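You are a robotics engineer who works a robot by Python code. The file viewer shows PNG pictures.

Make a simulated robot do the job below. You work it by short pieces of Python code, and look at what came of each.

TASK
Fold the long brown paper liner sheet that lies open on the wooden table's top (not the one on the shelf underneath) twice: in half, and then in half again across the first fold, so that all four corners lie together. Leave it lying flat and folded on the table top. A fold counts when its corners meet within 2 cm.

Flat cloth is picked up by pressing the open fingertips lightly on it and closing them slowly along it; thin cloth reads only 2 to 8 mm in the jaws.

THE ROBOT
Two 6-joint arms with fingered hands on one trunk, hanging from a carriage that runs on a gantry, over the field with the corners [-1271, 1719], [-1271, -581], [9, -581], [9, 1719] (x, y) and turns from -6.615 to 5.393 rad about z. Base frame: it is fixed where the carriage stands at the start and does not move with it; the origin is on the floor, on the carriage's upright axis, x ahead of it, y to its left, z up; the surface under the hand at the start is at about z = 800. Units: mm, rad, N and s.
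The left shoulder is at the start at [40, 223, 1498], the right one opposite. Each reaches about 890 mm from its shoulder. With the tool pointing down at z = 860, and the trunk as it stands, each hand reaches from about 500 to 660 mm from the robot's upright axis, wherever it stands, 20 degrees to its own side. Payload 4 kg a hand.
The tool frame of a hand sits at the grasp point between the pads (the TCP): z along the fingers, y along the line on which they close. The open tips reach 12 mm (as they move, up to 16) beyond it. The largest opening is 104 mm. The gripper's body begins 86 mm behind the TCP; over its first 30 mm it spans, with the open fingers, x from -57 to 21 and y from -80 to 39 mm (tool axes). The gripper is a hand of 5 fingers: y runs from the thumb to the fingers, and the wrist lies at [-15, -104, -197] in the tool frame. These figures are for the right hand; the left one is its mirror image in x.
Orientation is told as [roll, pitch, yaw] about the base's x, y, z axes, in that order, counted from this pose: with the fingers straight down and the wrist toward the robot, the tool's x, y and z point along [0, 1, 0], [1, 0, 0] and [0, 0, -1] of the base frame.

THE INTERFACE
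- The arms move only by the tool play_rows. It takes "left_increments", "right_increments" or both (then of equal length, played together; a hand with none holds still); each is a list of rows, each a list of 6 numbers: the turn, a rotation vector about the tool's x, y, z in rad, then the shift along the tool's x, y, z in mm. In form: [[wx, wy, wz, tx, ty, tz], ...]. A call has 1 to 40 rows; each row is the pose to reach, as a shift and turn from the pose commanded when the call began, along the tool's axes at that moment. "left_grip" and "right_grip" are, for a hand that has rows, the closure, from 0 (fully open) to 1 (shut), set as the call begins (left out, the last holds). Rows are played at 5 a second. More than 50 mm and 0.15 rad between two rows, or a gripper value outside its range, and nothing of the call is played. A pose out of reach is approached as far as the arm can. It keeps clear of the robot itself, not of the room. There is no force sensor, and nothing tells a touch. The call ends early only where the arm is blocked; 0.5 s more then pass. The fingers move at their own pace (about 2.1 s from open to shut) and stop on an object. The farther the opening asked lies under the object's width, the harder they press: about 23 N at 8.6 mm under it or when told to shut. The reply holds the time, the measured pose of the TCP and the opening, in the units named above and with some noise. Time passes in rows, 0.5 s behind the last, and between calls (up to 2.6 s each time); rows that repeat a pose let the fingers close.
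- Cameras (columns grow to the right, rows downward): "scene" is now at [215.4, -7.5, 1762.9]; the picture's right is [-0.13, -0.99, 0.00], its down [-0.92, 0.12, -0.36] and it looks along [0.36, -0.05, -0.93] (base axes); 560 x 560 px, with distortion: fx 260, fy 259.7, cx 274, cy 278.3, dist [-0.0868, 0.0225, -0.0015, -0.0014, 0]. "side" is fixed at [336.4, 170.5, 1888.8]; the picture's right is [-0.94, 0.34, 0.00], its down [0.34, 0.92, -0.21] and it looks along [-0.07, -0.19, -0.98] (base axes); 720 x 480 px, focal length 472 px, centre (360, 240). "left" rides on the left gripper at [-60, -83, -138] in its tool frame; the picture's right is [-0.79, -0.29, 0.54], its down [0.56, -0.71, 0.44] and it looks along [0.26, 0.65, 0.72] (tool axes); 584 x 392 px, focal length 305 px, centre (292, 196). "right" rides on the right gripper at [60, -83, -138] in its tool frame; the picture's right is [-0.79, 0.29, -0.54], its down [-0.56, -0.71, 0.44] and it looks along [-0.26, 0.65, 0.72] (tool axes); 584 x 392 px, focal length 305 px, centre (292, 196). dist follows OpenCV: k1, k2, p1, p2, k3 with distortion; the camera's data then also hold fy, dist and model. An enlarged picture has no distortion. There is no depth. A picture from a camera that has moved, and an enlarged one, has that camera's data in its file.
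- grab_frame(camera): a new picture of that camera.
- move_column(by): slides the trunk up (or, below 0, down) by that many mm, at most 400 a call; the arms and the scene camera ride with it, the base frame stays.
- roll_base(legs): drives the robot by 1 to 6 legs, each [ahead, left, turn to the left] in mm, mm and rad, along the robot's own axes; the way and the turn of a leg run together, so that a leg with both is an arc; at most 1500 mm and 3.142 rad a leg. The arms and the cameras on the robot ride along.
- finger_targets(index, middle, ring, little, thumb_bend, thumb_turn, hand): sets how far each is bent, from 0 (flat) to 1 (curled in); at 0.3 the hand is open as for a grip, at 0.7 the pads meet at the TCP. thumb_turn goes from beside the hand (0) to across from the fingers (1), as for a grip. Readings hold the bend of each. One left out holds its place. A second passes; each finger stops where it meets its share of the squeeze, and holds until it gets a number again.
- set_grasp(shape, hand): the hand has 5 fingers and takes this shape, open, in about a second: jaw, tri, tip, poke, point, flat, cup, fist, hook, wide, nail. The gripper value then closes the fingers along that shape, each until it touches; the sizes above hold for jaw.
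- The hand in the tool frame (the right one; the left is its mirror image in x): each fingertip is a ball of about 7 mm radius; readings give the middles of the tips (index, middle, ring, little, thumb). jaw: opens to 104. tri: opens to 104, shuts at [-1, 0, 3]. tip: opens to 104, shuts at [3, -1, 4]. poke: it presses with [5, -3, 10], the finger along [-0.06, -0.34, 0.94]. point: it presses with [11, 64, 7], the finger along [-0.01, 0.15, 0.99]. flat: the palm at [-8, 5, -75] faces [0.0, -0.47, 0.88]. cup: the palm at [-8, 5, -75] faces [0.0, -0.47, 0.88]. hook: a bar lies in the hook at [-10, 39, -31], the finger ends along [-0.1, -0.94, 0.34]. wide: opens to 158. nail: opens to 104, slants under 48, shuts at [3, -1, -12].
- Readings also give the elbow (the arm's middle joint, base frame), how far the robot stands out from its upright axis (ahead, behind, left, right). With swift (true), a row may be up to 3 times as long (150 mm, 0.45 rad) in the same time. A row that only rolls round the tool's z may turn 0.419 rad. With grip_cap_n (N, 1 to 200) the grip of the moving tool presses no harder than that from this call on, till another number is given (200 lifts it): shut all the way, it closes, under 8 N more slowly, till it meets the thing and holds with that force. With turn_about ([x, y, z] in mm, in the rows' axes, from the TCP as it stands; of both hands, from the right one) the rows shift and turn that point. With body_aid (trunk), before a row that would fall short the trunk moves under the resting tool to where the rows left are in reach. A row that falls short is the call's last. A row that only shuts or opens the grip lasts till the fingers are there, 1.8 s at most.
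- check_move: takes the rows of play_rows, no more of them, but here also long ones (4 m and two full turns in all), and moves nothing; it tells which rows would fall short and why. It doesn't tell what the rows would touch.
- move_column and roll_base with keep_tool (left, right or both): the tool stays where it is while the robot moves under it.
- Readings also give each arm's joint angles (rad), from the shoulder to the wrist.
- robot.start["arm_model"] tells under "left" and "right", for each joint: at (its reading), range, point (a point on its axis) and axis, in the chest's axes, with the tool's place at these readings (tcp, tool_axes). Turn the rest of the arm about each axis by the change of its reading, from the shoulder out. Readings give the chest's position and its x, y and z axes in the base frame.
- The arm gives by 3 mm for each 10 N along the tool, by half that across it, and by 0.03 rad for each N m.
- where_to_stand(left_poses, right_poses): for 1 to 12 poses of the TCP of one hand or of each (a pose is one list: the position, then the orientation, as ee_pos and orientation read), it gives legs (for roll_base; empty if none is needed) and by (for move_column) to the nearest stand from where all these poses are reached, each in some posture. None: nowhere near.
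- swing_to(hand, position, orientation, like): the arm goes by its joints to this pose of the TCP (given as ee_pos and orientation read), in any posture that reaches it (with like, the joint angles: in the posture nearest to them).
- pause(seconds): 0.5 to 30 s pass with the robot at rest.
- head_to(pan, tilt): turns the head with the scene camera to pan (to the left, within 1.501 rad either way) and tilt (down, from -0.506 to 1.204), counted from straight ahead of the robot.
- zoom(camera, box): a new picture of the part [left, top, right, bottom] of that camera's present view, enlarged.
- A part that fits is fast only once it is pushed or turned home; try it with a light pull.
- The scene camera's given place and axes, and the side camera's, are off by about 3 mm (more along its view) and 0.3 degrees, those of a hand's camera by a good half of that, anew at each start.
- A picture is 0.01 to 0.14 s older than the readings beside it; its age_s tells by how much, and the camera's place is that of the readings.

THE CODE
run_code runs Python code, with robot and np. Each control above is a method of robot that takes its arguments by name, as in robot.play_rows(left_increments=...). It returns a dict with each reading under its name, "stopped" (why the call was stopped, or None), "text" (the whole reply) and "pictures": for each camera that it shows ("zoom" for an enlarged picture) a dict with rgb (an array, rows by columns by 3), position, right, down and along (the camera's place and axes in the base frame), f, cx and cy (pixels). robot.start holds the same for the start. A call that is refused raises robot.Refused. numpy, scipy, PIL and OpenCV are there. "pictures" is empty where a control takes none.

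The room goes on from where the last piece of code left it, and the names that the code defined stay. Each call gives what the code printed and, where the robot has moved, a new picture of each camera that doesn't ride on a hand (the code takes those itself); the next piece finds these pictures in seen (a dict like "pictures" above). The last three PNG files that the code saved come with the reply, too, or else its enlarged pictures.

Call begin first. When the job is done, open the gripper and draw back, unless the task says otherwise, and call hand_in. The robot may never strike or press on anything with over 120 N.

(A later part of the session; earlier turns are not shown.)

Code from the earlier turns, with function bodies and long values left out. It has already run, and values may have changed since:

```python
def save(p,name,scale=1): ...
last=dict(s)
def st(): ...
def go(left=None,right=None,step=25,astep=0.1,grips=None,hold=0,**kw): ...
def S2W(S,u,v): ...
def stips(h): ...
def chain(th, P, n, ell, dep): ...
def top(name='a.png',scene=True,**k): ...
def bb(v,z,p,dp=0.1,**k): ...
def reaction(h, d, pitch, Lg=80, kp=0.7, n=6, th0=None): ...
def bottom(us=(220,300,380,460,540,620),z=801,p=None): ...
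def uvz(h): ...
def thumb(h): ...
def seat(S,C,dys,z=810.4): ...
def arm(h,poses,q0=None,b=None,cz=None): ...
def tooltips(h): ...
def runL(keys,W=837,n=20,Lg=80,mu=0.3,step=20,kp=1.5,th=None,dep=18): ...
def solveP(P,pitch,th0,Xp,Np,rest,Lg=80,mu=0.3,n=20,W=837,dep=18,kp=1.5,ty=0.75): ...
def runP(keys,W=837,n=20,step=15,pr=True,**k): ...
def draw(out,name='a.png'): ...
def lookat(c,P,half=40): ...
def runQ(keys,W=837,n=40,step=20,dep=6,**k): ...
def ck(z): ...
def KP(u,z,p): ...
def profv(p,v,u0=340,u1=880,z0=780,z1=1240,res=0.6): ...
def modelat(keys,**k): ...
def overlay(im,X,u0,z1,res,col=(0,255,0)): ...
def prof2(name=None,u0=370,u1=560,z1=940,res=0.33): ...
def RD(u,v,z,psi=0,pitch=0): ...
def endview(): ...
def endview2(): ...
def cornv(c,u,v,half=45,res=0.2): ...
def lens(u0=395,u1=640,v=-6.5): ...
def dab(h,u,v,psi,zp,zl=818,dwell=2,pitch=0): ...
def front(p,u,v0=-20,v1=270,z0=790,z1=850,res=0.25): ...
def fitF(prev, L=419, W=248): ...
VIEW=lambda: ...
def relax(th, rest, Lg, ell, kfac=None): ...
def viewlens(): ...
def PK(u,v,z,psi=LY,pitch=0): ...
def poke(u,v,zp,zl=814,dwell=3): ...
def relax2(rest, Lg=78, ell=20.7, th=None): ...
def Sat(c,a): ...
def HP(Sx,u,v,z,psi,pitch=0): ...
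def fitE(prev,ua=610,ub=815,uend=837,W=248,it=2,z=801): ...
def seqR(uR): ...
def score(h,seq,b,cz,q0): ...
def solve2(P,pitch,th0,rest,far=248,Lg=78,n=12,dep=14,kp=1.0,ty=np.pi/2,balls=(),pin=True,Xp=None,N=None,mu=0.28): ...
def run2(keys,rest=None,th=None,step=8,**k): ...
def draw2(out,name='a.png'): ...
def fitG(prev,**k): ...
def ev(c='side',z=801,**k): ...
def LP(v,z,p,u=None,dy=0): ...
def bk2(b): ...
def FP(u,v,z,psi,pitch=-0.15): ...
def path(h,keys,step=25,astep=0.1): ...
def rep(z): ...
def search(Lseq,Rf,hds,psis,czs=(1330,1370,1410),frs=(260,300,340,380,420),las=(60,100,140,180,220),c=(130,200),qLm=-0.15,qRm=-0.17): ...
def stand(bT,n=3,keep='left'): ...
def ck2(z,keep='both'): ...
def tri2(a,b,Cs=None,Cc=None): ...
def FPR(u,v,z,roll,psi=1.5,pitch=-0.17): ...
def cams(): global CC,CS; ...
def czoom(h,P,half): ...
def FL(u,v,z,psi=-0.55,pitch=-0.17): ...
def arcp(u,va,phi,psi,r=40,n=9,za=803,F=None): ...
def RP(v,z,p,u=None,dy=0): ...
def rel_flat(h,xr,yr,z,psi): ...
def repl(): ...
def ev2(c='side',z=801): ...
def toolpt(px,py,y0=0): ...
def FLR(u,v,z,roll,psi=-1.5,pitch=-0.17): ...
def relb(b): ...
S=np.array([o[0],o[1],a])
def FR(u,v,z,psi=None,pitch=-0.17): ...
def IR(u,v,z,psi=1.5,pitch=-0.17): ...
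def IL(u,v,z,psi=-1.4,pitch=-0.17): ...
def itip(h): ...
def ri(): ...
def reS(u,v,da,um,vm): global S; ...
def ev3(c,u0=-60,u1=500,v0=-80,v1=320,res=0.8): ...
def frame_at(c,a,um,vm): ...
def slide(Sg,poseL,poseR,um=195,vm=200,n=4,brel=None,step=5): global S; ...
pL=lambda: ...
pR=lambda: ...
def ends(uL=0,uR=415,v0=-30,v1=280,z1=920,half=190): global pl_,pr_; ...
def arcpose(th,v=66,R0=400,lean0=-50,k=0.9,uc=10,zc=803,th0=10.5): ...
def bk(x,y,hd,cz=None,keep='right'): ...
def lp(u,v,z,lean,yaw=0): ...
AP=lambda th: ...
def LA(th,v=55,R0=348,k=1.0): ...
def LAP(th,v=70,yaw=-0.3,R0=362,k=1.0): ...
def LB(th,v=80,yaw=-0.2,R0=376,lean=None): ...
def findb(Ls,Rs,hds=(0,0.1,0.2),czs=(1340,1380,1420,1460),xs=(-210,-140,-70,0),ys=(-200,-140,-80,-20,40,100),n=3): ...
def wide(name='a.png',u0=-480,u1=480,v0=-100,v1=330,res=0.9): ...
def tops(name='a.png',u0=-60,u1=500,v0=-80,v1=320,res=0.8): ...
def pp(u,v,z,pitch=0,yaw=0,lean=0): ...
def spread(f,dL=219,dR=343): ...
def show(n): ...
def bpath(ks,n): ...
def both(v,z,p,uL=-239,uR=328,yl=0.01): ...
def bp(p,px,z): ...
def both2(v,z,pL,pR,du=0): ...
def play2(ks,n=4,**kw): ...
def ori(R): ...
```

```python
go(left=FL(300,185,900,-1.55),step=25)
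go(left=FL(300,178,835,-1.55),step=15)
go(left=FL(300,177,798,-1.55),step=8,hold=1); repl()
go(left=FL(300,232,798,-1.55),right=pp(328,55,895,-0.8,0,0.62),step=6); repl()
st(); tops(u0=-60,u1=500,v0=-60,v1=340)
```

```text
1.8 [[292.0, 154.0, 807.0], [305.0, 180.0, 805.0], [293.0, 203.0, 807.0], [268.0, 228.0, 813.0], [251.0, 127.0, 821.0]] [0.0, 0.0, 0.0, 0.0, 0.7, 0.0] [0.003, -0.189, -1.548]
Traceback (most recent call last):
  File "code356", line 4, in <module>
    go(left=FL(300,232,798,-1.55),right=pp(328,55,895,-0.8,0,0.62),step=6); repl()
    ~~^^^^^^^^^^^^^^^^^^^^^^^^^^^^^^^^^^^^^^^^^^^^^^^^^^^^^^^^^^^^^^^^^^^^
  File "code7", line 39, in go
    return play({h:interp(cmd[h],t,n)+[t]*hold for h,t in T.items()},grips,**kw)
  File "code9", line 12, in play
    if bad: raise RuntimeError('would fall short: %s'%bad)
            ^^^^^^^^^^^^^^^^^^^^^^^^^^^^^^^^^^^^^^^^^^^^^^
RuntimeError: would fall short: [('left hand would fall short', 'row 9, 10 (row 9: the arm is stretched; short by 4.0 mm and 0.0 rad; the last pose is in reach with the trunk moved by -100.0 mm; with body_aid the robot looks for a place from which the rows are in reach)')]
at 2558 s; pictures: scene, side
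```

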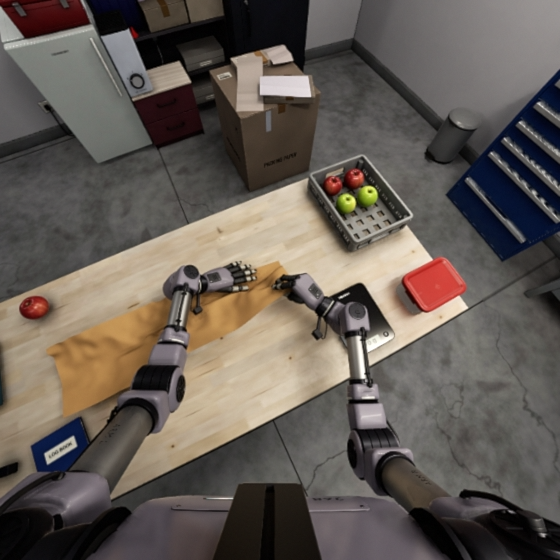

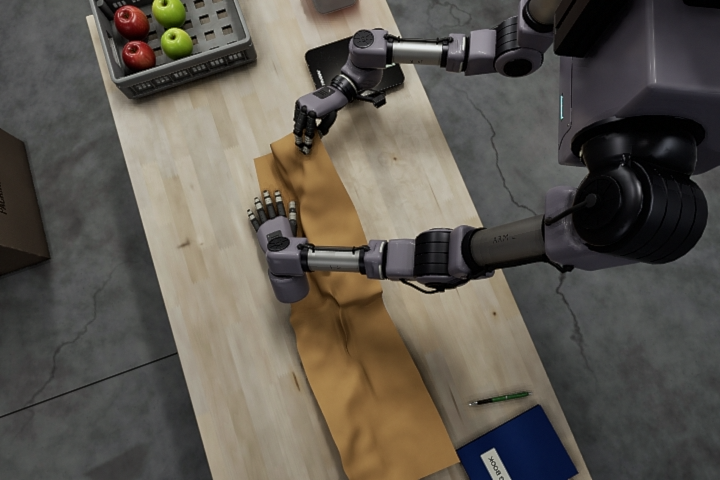

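```python
b=findb([FL(300,177,798,-1.55),FL(300,240,798,-1.55)],[pp(328,55,920,-0.85,0,0.62),pp(328,50,892,-0.8,0,0.62)],hds=(-0.6,-0.45,-0.3),czs=(1360,1400),xs=(-100,-60,-20),ys=(-100,-60,-20,20),n=4)
print(robot.start['arm_model']['left']['range'])
findb([FL(270,200,798,-1.8),FL(260,150,798,-2.1)],[pp(328,55,895,-0.8,0,0.62),pp(328,120,895,-0.1,0,0.62),pp(328,170,885,0.4,0,0.62)],hds=(-0.6,-0.45,-0.3,-0.15),czs=(1360,1400),xs=(-100,-50,0),ys=(-160,-100,-40,20),n=4)
```

```text
(0.12, -0.6, 1400, -20, -20, [0.0, 0.33, 0.42, 0.02, 1.26, 1055.22, -1.03], [0.0, 0.31, 0.4, 0.0, 1.57, 1054.82, -1.08])
(0.11, -0.6, 1360, -60, 20, [0.0, 0.33, 0.39, -0.01, 1.21, 1020.82, -1.09], [0.0, 0.31, 0.42, 0.02, 1.58, 1015.67, -1.08])
(0.11, -0.6, 1360, -20, -20, [0.0, 0.38, 0.42, 0.01, 1.44, 1014.69, -1.12], [0.0, 0.32, 0.39, -0.01, 1.74, 1015.67, -1.08])
(0.1, -0.6, 1400, -60, 20, [0.0, 0.25, 0.39, -0.01, 0.99, 1063.85, -0.98], [0.0, 0.29, 0.43, 0.03, 1.39, 1056.96, -1.09])
[[-1.15192, 2.96706], [-0.40143, 2.56563], [0.0, 0.0], [0.03491, 2.51327], [-2.86234, 2.86234], [-2.00713, 2.00713], [-3.00197, 3.00197]]
(-0.03, -0.3, 1400, 0, -40, [0.0, 0.2, 0.29, -0.11, 0.83, 1087.73, -1.32], [0.0, 0.24, 0.25, -0.15, 1.48, 1055.2, -0.75])
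(-0.03, -0.15, 1400, 0, -100, [0.0, 0.13, 0.27, -0.13, 0.65, 1101.51, -1.38], [0.0, 0.19, 0.25, -0.15, 1.65, 1058.2, -0.62])
(-0.04, -0.45, 1400, 0, 20, [0.0, 0.23, 0.32, -0.08, 0.92, 1080.71, -1.24], [0.0, 0.28, 0.24, -0.16, 1.23, 1055.33, -0.93])
(-0.05, -0.3, 1360, -50, -40, [0.0, 0.16, 0.32, -0.08, 0.74, 1067.78, -1.37], [0.0, 0.23, 0.23, -0.17, 1.38, 1015.06, -0.73])
at 2558 s; pictures: none, as the robot has not moved
```

```python
go(left=FL(300,177,806,-1.55),step=8)
stand((-40,-5,-0.6),n=2,keep='both')
go(left=FL(300,177,798,-1.55),right=pp(328,55,918,-0.85,0,0.62),step=5,hold=1); repl()
go(left=FL(300,232,798,-1.55),right=pp(328,55,895,-0.8,0,0.62),step=6); repl()
st(); tops(u0=-60,u1=500,v0=-60,v1=340)
```

```text
[-78.5, -20.2, -0.525] [200.9 165.4 770.4] [328.   53.1 919. ] None
[-41.0, -7.0, -0.601] [200.1 166.1 769.7] [327.1  54.  918.8] None
2.1 [[293.0, 152.0, 808.0], [304.0, 177.0, 807.0], [293.0, 200.0, 806.0], [268.0, 226.0, 813.0], [250.0, 126.0, 822.0]] [0.0, 0.0, 0.0, 0.0, 0.7, 0.0] [0.001, -0.184, -1.553]
2.4 [[293.0, 202.0, 808.0], [303.0, 226.0, 805.0], [294.0, 250.0, 808.0], [269.0, 276.0, 814.0], [248.0, 176.0, 822.0]] [0.0, 0.0, 0.0, 0.0, 0.7, 0.01] [0.003, -0.195, -1.569]
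left [468.6, -132.8, 765.3] [0.003, -0.195, -1.569] w 0.0 q [0.192, 0.091, 0.0, 1.201, 0.911, -1.03, -1.312]
right [308.4, -257.2, 895.2] [0.618, -0.805, 0.001] w 0.0 q [-0.049, -0.005, 0.0, 1.503, 1.607, -1.082, -1.281]
base [-41.0, -7.0, -0.601] chest [-40.0, -7.5, 1399.0] t 2576.4
at 2578 s; pictures: scene, side, a.png
```

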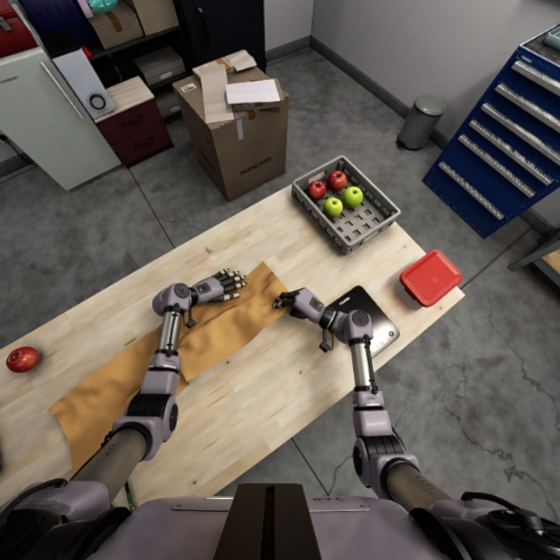

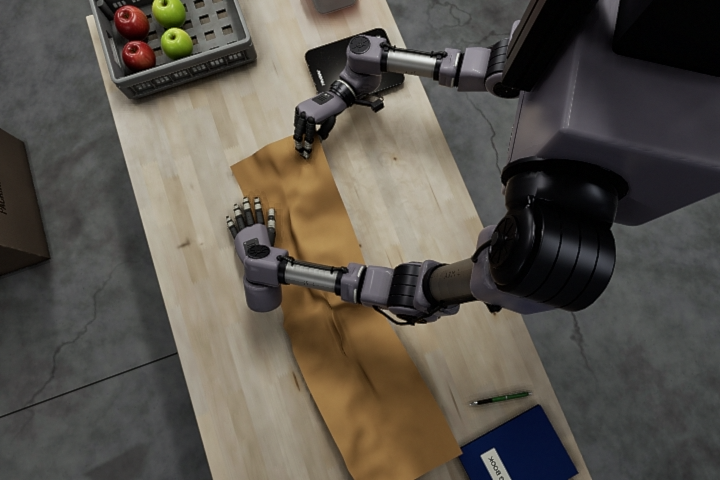

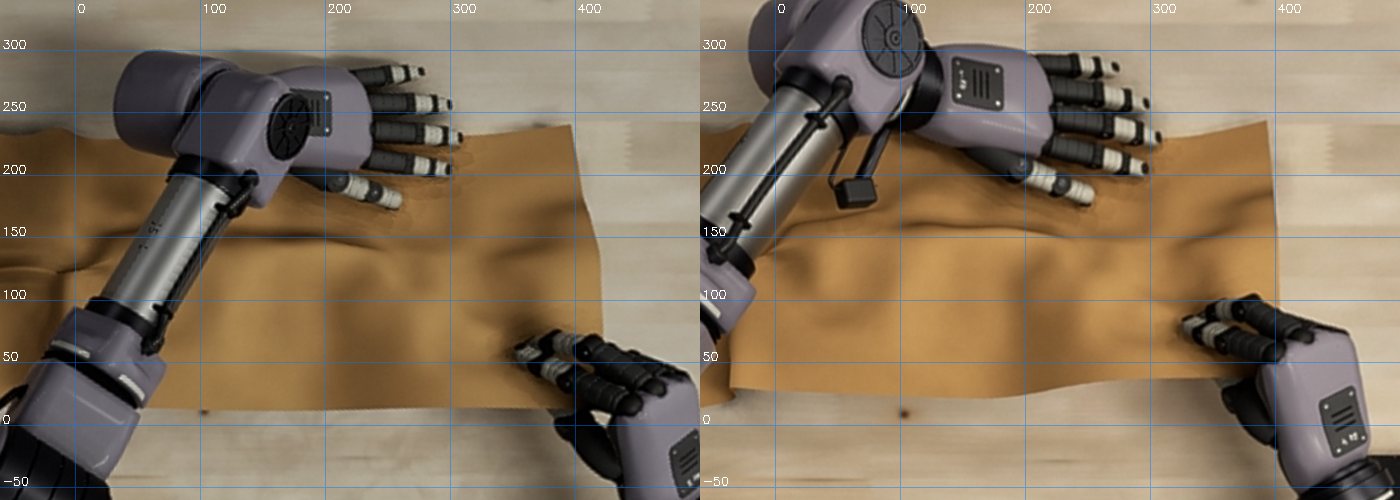

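```python
go(left=FL(300,232,830,-1.55),step=10)
go(left=FL(285,180,880,-1.8),step=20)
st()
go(left=FL(285,178,830,-1.8),step=10)
go(left=FL(285,178,799,-1.8),step=6,hold=2); repl()
tops(u0=-60,u1=500,v0=-60,v1=340)
```

```text
left [445.5, -116.6, 845.2] [0.0, -0.166, -1.799] w 96.1 q [0.124, 0.124, 0.0, 1.55, 0.885, -1.379, -1.236]
right [306.5, -259.5, 894.7] [0.618, -0.805, 0.003] w 0.0 q [-0.049, -0.003, 0.0, 1.506, 1.607, -1.084, -1.278]
base [-40.9, -7.0, -0.601] chest [-40.0, -7.6, 1398.9] t 2580.0
2.5 [[273.0, 155.0, 808.0], [289.0, 177.0, 806.0], [285.0, 202.0, 808.0], [267.0, 233.0, 815.0], [223.0, 141.0, 823.0]] [0.0, 0.0, 0.0, 0.0, 0.7, 0.01] [-0.001, -0.185, -1.806]
at 2585 s; pictures: scene, side, a.png
```

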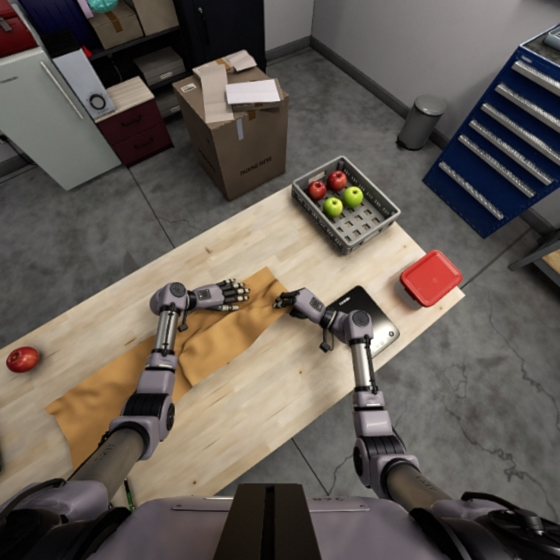

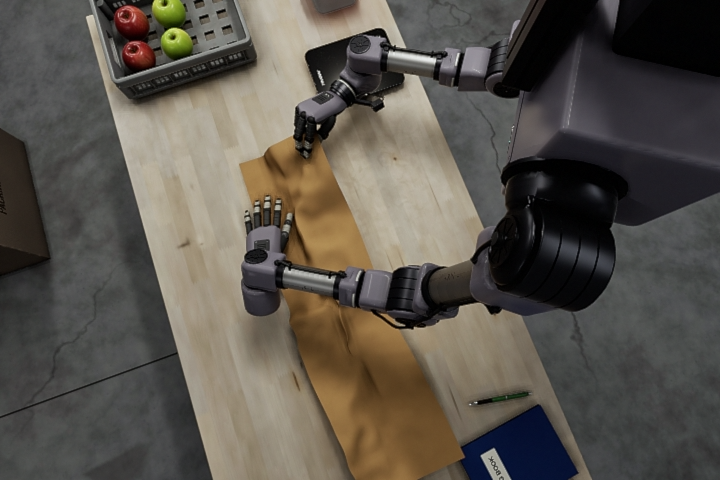

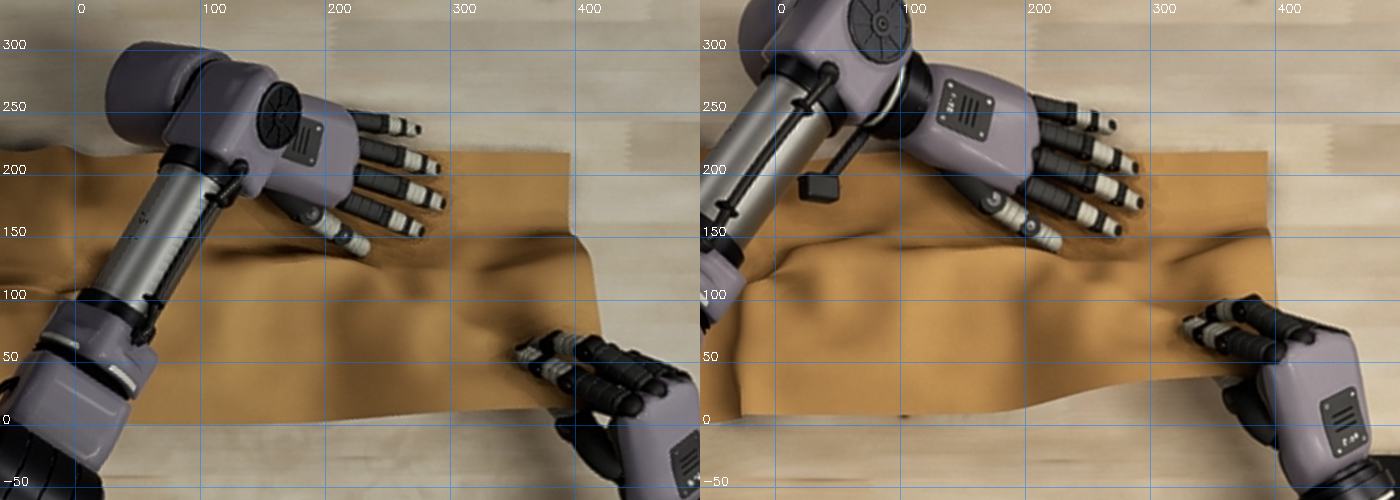

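```python
Ls=[FL(265,145,900,-2.05),FL(265,118,800,-2.05)]
Rs=[pp(328,55,895,-0.8,0,0.62),pp(328,75,885,-0.4,0,0.62),pp(328,110,888,0.15,0,0.62)]
print(np.round(arm('left',Ls),2)); print(np.round(arm('right',Rs),2))
b=findb(Ls,Rs,hds=(-0.6,-0.45,-0.3,-0.15),czs=(1360,1400),xs=(-100,-50,0),ys=(-160,-120,-80,-40,0,40),n=5)
```

```text
[[ 0.    0.43  0.42  0.17  0.16  0.    1.55  0.97 -1.59 -1.38]
 [ 0.    0.33  0.5   0.18  0.1   0.    1.22  0.93 -1.39 -1.63]]
[[ 0.    0.3   0.39 -0.04 -0.01  0.    1.5   1.6  -1.08 -1.27]
 [ 0.    0.37  0.25  0.02 -0.16  0.    1.59  0.99 -1.17 -0.75]
 [ 0.    0.41  0.08  0.3  -0.32  0.    1.35  0.41 -1.44 -0.29]]
(0.02, -0.45, 1400, -50, 40, [0.0, 0.2, 0.3, -0.1, 0.81, 1096.9, -1.34], [0.0, 0.27, 0.32, -0.08, 1.42, 1057.7, -0.94])
(0.01, -0.45, 1360, -50, 40, [0.0, 0.3, 0.29, -0.11, 1.08, 1051.68, -1.47], [0.0, 0.28, 0.32, -0.09, 1.55, 1017.21, -0.91])
(-0.0, -0.45, 1360, -100, 40, [0.0, 0.16, 0.34, -0.06, 0.74, 1081.37, -1.39], [0.0, 0.28, 0.28, -0.12, 1.33, 1019.9, -0.94])
(0.0, -0.3, 1400, -50, -40, [0.0, 0.19, 0.29, -0.11, 0.79, 1098.8, -1.43], [0.0, 0.24, 0.28, -0.12, 1.66, 1054.92, -0.76])
(-0.02, -0.45, 1400, 0, 0, [0.0, 0.34, 0.31, -0.09, 1.19, 1068.94, -1.45], [0.0, 0.28, 0.27, -0.14, 1.65, 1054.64, -0.91])
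at 2585 s; pictures: none, as the robot has not moved
```

```python
go(left=FL(285,182,830,-1.8),step=10)
go(left=FL(255,230,910,-2.0),step=25)
bk(-50,35,-0.45,None,'both')
go(right=pp(328,60,892,-0.7,0,0.62),step=5)
st(); tops(u0=-60,u1=500,v0=-60,v1=340)
pl_=czoom('left',np.r_[S2W(S,340,120),840],200); save(pl_,'b.png')
```

```text
[-46.4, 37.5, -0.449] None [328.9  54.1 895.9] [161.2 263.  873.2]
left [514.9, -91.4, 873.2] [-0.004, -0.172, -2.002] w 0.0 q [0.644, 0.003, 0.0, 0.876, 0.822, -1.525, -1.593]
right [312.3, -257.8, 892.4] [0.619, -0.7, 0.004] w 0.0 q [-0.066, 0.192, 0.0, 1.548, 1.693, -0.937, -1.136]
base [-46.4, 37.5, -0.449] chest [-46.7, 37.7, 1399.5] t 2594.8
at 2595 s; pictures: scene, side, a.png, b.png
```

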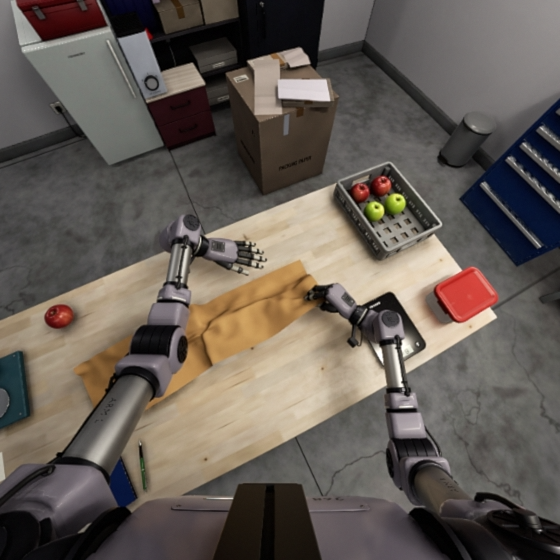

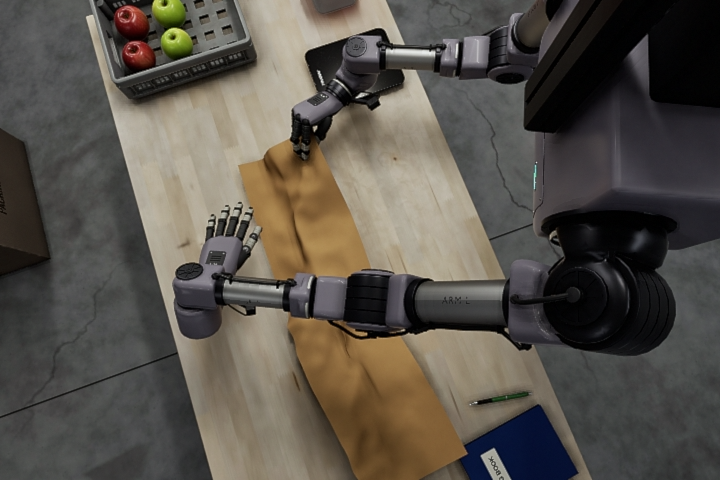

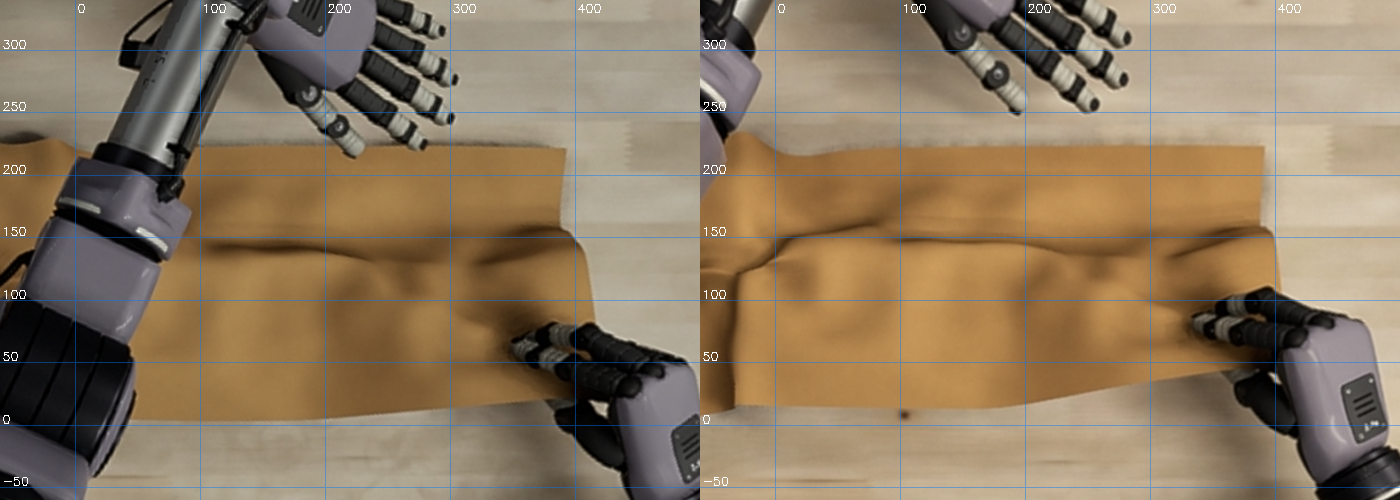

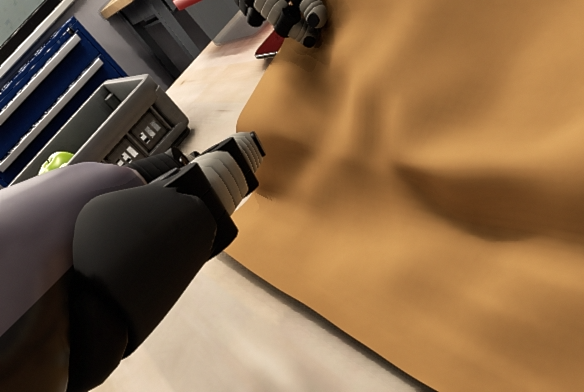

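```python
go(left=FL(268,140,900,-2.05),step=20)
go(left=FL(268,138,855,-2.05),step=10)
go(left=FL(268,132,825,-2.05),right=pp(328,68,888,-0.55,0,0.62),step=5)
go(left=FL(268,126,799,-2.05),right=pp(328,82,886,-0.35,0,0.62),step=5,hold=2); repl()
st(); tops(u0=-60,u1=500,v0=-60,v1=340)
```

```text
3.6 [[251.0, 110.0, 810.0], [273.0, 128.0, 808.0], [274.0, 153.0, 809.0], [264.0, 187.0, 816.0], [201.0, 106.0, 826.0]] [0.0, 0.0, 0.0, 0.0, 0.32, 0.0] [0.0, -0.186, -2.04]
left [416.4, -107.3, 767.5] [0.0, -0.186, -2.04] w 0.0 q [0.478, -0.091, 0.0, 0.784, 0.78, -1.332, -1.772]
right [335.3, -256.8, 884.4] [0.617, -0.347, 0.004] w 0.0 q [0.024, 0.065, 0.0, 1.614, 1.11, -1.072, -0.599]
base [-46.4, 37.5, -0.449] chest [-46.4, 37.7, 1399.5] t 2602.8
at 2605 s; pictures: scene, side, a.png
```

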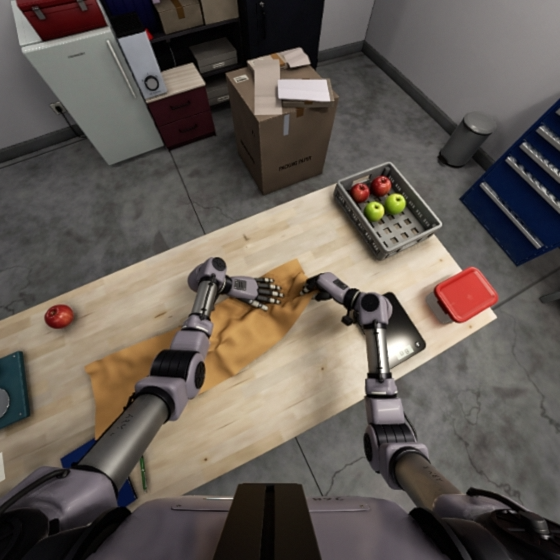

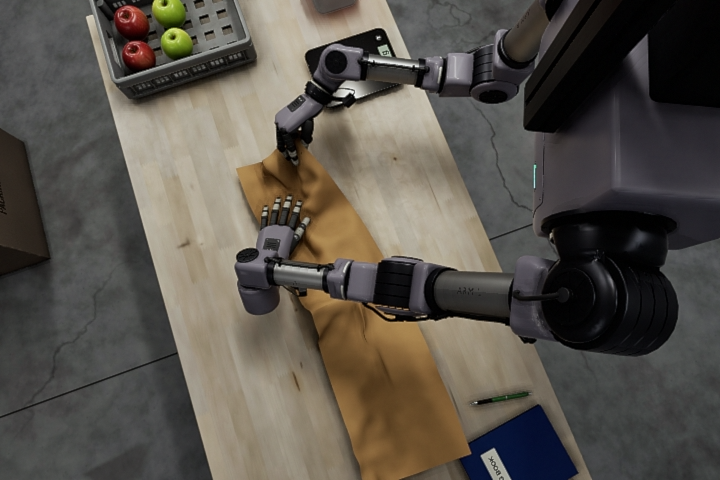

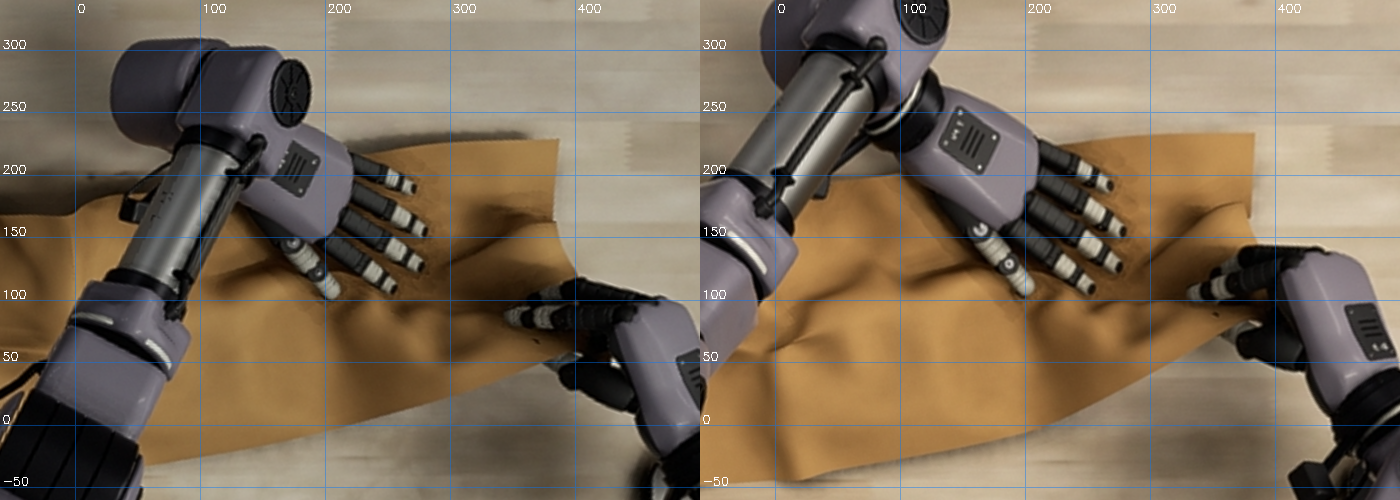

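```python
go(left=FL(268,130,830,-2.05),step=8)
go(left=FL(240,215,915,-2.0),step=25)
wide(u0=-480,u1=480,v0=-130,v1=300)
pl_=czoom('left',np.r_[S2W(S,300,120),840],220); save(pl_,'b.png')
```

```text
at 2608 s; pictures: scene, side, a.png, b.png
```

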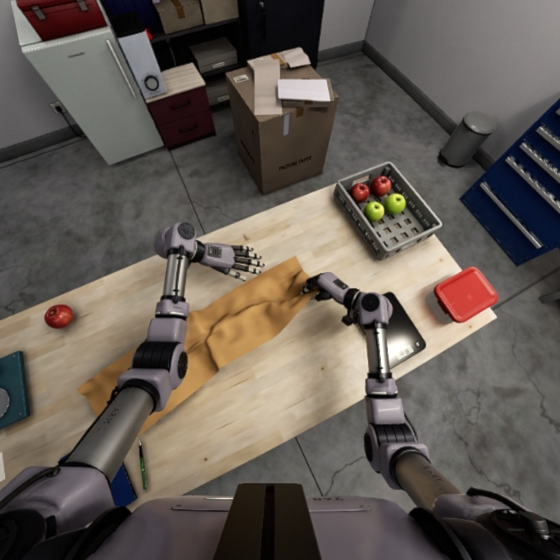

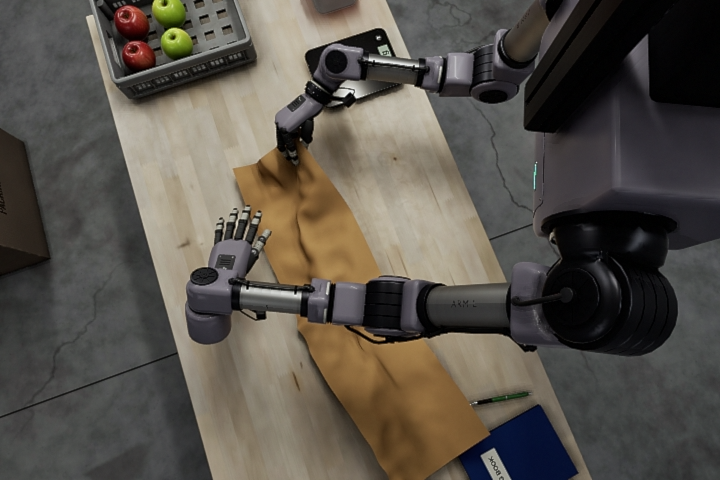

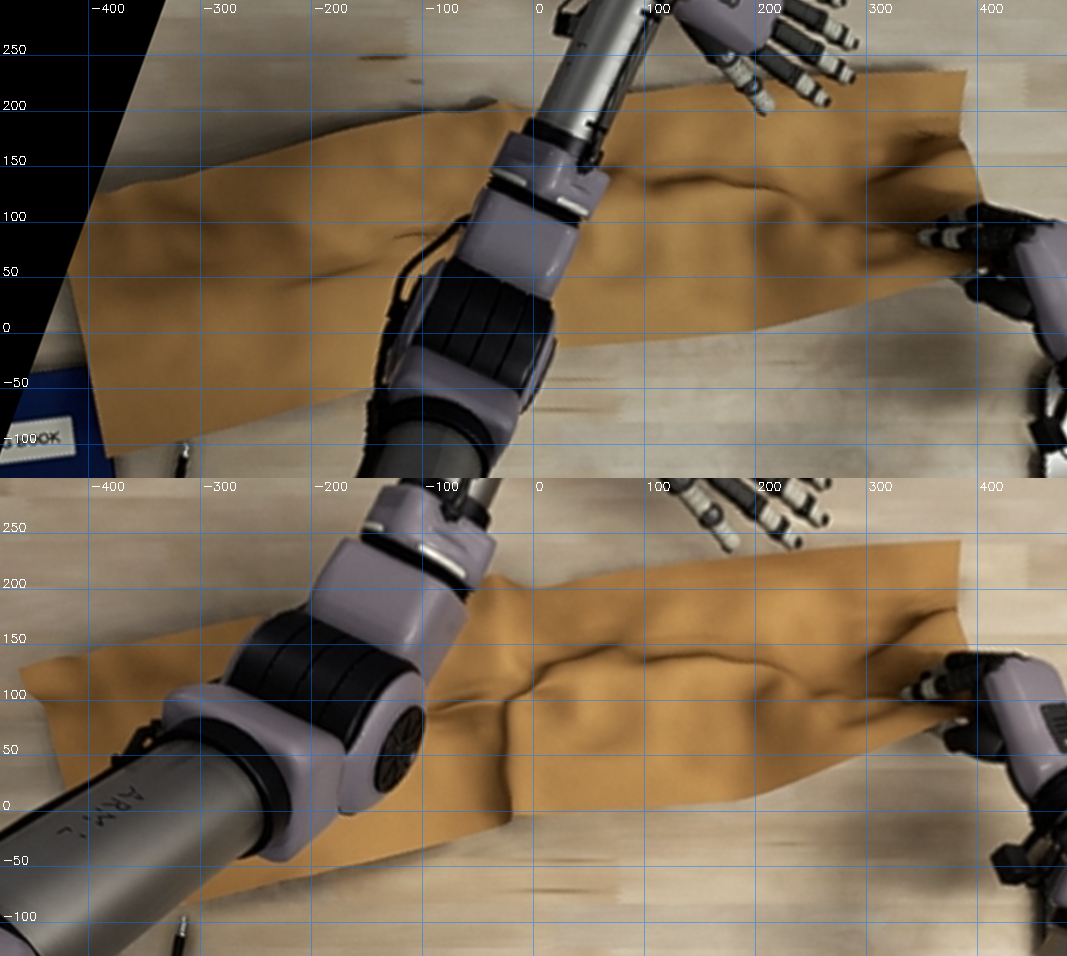

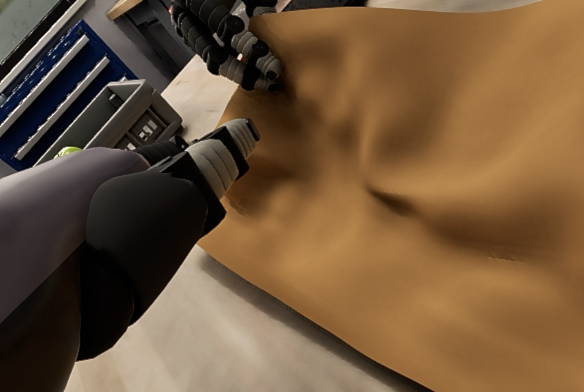

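```python
Ls=[FL(-190,110,900,-0.7),FL(-190,110,800,-0.7),FL(-195,200,800,-0.8)]
Rs=[pp(328,82,886,-0.35,0,0.62),pp(328,60,892,-0.7,0,0.62),pp(322,10,892,-0.75,-0.1,0.62)]
b=findb(Ls,Rs,hds=(-0.45,-0.3,-0.15),czs=(1400,),xs=(-200,-150,-100,-50),ys=(40,100,160),n=5)
```

```text
(0.11, -0.3, 1400, -50, 160, [0.0, 0.28, 0.33, 0.13, 1.67, 1077.05, -0.53], [0.0, 0.26, 0.38, 0.5, 1.25, 1099.71, -0.84])
(0.09, -0.15, 1400, -100, 160, [0.0, 0.33, 0.44, 0.06, 1.46, 1057.98, -0.73], [0.0, 0.24, 0.15, 0.61, 1.18, 1117.92, -0.78])
(0.08, -0.3, 1400, -150, 100, [0.0, 0.24, 0.51, 0.36, 1.36, 1085.01, -0.55], [0.0, 0.23, 0.64, 0.24, 1.18, 1079.79, -0.75])
(0.08, -0.3, 1400, -100, 100, [0.0, 0.23, 0.43, 0.35, 1.52, 1089.91, -0.49], [0.0, 0.24, 0.66, 0.31, 1.34, 1077.76, -0.73])
(0.08, -0.3, 1400, -100, 160, [0.0, 0.28, 0.4, 0.16, 1.55, 1070.1, -0.57], [0.0, 0.23, 0.54, 0.41, 1.12, 1098.34, -0.84])
at 2608 s; pictures: none, as the robot has not moved
```

```python
go(right=pp(328,65,892,-0.7,0,0.62),step=6,astep=0.05)
go(left=FL(170,190,950,-1.2),step=25)
bk(-120,110,-0.3,None,'right')
go(left=FL(-60,250,960,-0.8),step=25)
wide(u0=-480,u1=480,v0=-130,v1=300)
```

```text
[-117.4, 111.1, -0.301] None [326.8  69.1 892.3] [-59.3  76.8 916.8]
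at 2622 s; pictures: scene, side, a.png
```

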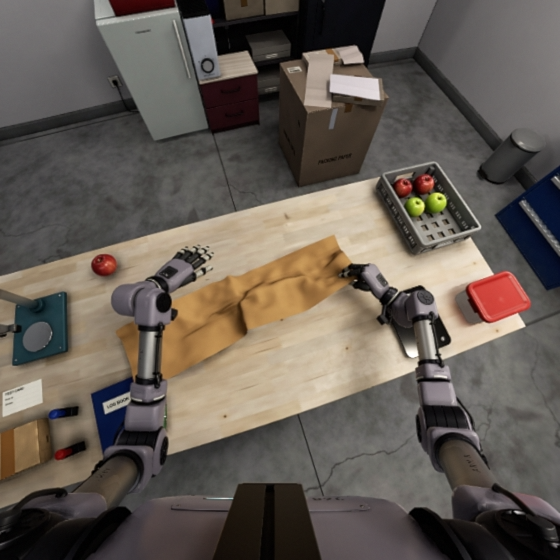

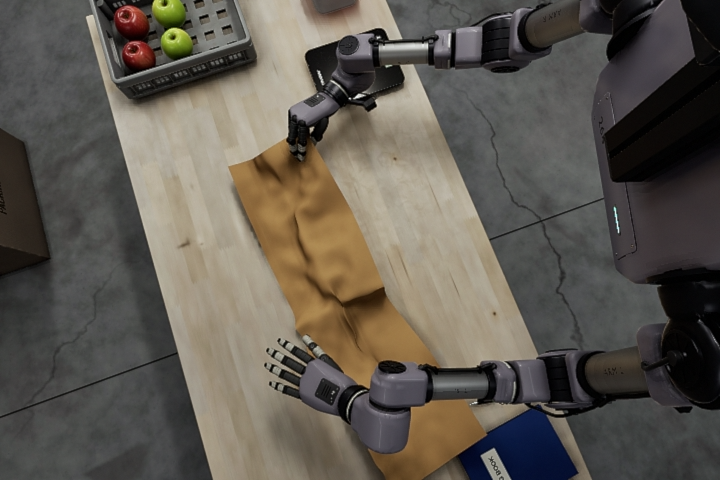

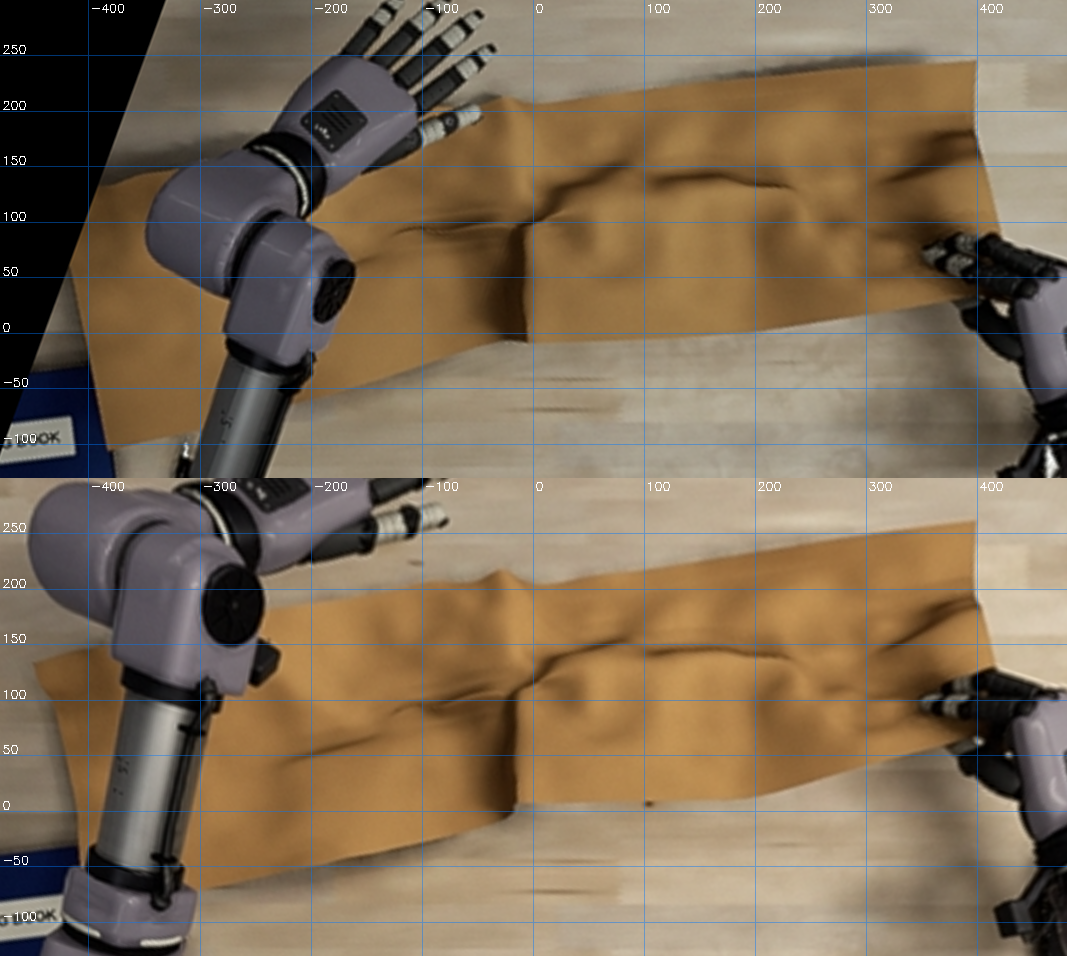

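```python
go(left=FL(-190,140,900,-0.7),step=25)
go(left=FL(-190,140,830,-0.7),step=20)
go(left=FL(-190,140,802,-0.7),step=8,hold=1); repl()
go(left=FL(-188,212,802,-0.85),right=pp(328,35,892,-0.72,-0.08,0.62),step=8,astep=0.03); repl()
go(left=FL(-188,215,900,-0.85),step=20)
go(left=FL(-60,330,990,-0.9),step=25)
wide(u0=-480,u1=480,v0=-100,v1=330)
```

```text
0.6 [[-176.0, 118.0, 809.0], [-188.0, 143.0, 807.0], [-212.0, 150.0, 808.0], [-248.0, 148.0, 815.0], [-184.0, 68.0, 823.0]] [0.0, 0.0, 0.0, 0.0, 0.32, 0.0] [0.002, -0.176, -0.702]
1.7 [[-178.0, 188.0, 809.0], [-186.0, 214.0, 806.0], [-208.0, 225.0, 809.0], [-244.0, 229.0, 817.0], [-194.0, 141.0, 825.0]] [0.0, 0.0, 0.0, 0.0, 0.32, 0.0] [0.004, -0.175, -0.86]
at 2634 s; pictures: scene, side, a.png
```

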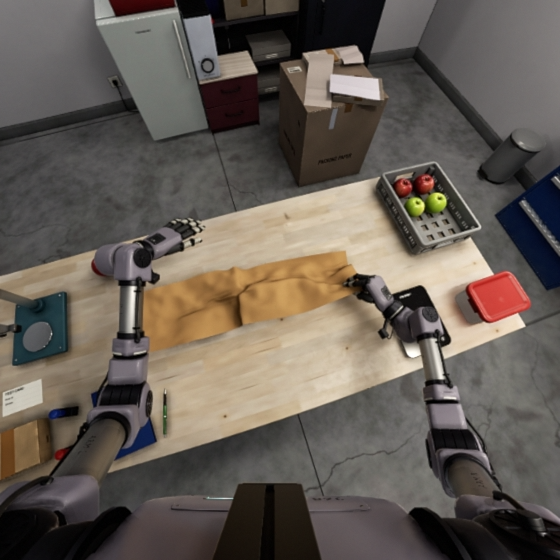

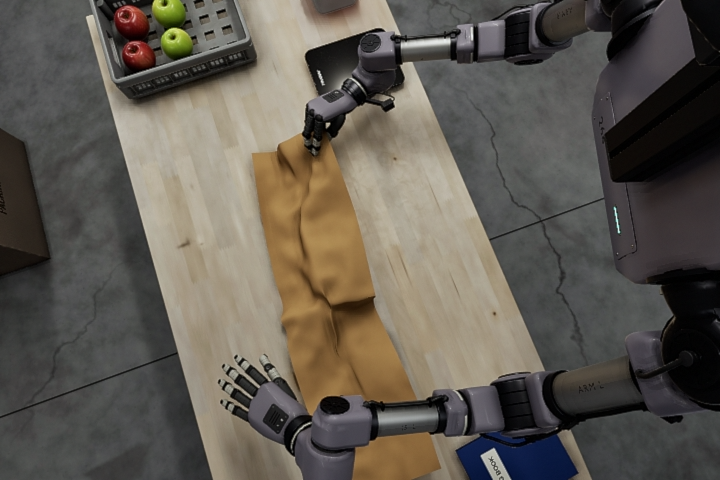

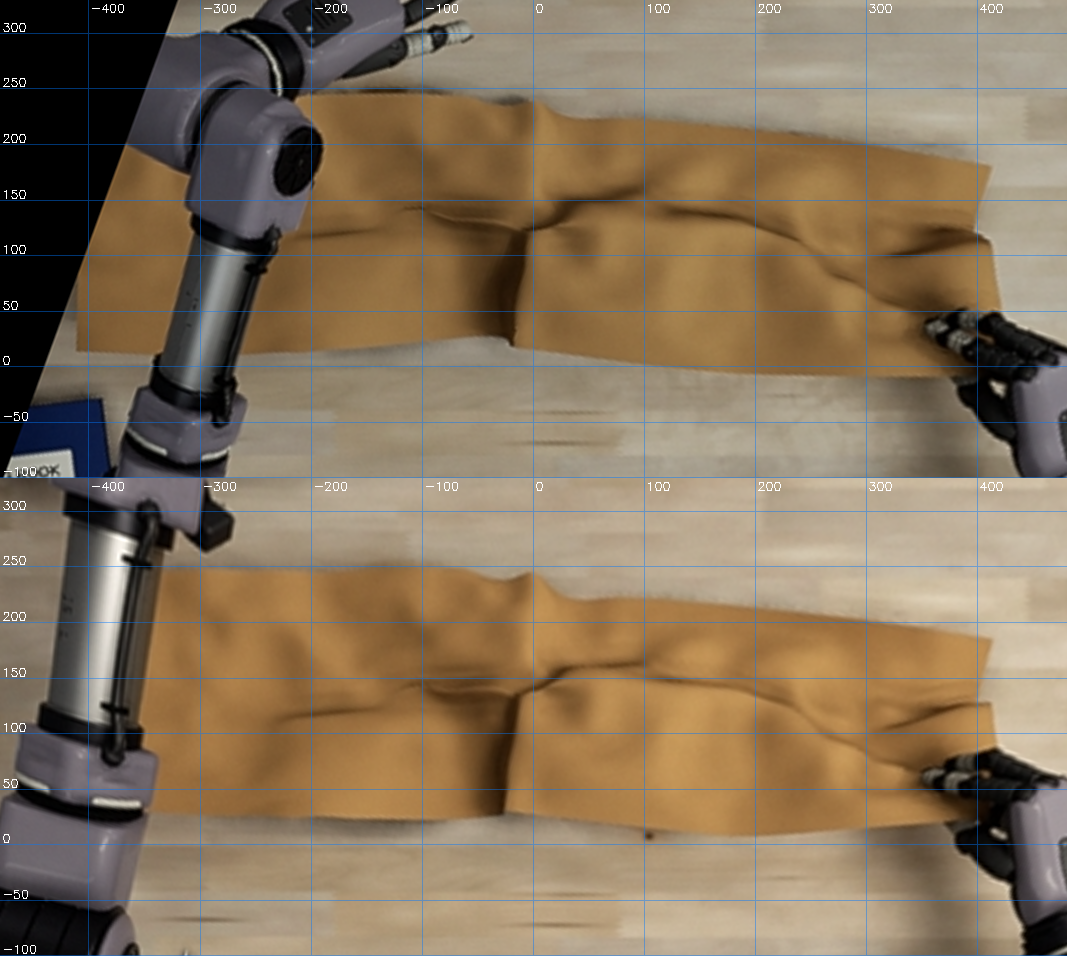

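```python
Rs=[pp(328,35,892,-0.72,-0.08,0.62),pp(328,70,905,-0.1,-0.1,0.62),pp(335,130,890,0.5,-0.1,0.62),pp(338,160,815,0.76,-0.1,0.62)]
for psi in (-1.7,-2.0):
    Ls=[FL(235,185,900,psi),FL(235,185,800,psi)]
    try: b=findb(Ls,Rs,hds=(-0.3,-0.15,0,0.15),czs=(1380,1420,1460),xs=(-100,-50,0),ys=(-160,-120,-80,-40,0,40),n=4)
    except Exception as e: print(e)
```

```text
(-0.0, -0.15, 1420, 0, -80, [0.0, 0.27, 0.28, -0.12, 1.0, 1089.23, -1.33], [0.0, 0.17, 0.32, -0.08, 1.11, 1076.02, -0.51])
(-0.01, -0.3, 1420, 0, -40, [0.0, 0.32, 0.34, -0.06, 1.14, 1081.29, -1.27], [0.0, 0.21, 0.28, -0.13, 0.82, 1076.56, -0.67])
(-0.01, -0.15, 1380, -50, -80, [0.0, 0.25, 0.3, -0.1, 0.96, 1064.62, -1.39], [0.0, 0.14, 0.3, -0.1, 1.03, 1037.02, -0.49])
(-0.02, -0.3, 1380, 0, -40, [0.0, 0.39, 0.33, -0.07, 1.34, 1041.1, -1.38], [0.0, 0.18, 0.26, -0.14, 1.06, 1036.89, -0.61])
(-0.02, -0.3, 1380, 0, -40, [0.0, 0.26, 0.22, -0.05, 0.99, 1061.42, -1.52], [0.0, 0.18, 0.26, -0.14, 1.06, 1036.89, -0.61])
(-0.02, -0.3, 1380, 0, 0, [0.0, 0.22, 0.26, -0.14, 0.89, 1069.77, -1.46], [0.0, 0.18, 0.32, -0.05, 0.99, 1035.54, -0.59])
(-0.02, -0.15, 1380, 0, -80, [0.0, 0.18, 0.17, -0.13, 0.78, 1075.87, -1.53], [0.0, 0.13, 0.31, -0.09, 1.3, 1036.26, -0.46])
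(-0.03, -0.3, 1420, 0, -40, [0.0, 0.12, 0.32, -0.05, 0.63, 1103.63, -1.36], [0.0, 0.21, 0.28, -0.13, 0.82, 1076.56, -0.67])
at 2634 s; pictures: none, as the robot has not moved
```

```python
go(left=FL(20,180,960,-1.3),step=25)
stand((-15,-45,-0.22),n=2,keep='right')
go(left=FL(225,195,900,-1.85),step=25)
st(); tops(u0=-60,u1=500,v0=-60,v1=340)
```

```text
[-66.7, 30.8, -0.257] [-16.5 196.1 926.6] [330.4  33.5 892.1] None
[-15.3, -49.3, -0.22] [ 42.8 245.4 926.1] [329.6  36.6 891.5] None
left [466.1, -57.4, 864.9] [0.002, -0.171, -1.849] w 0.0 q [0.319, -0.08, 0.0, 1.36, 0.747, -1.676, -1.52]
right [289.5, -259.4, 892.1] [0.619, -0.719, -0.068] w 0.0 q [-0.51, 0.29, 0.0, 1.862, 2.025, -0.559, -1.403]
base [-15.3, -49.3, -0.22] chest [-12.8, -48.5, 1399.8] t 2649.6
at 2650 s; pictures: scene, side, a.png
```

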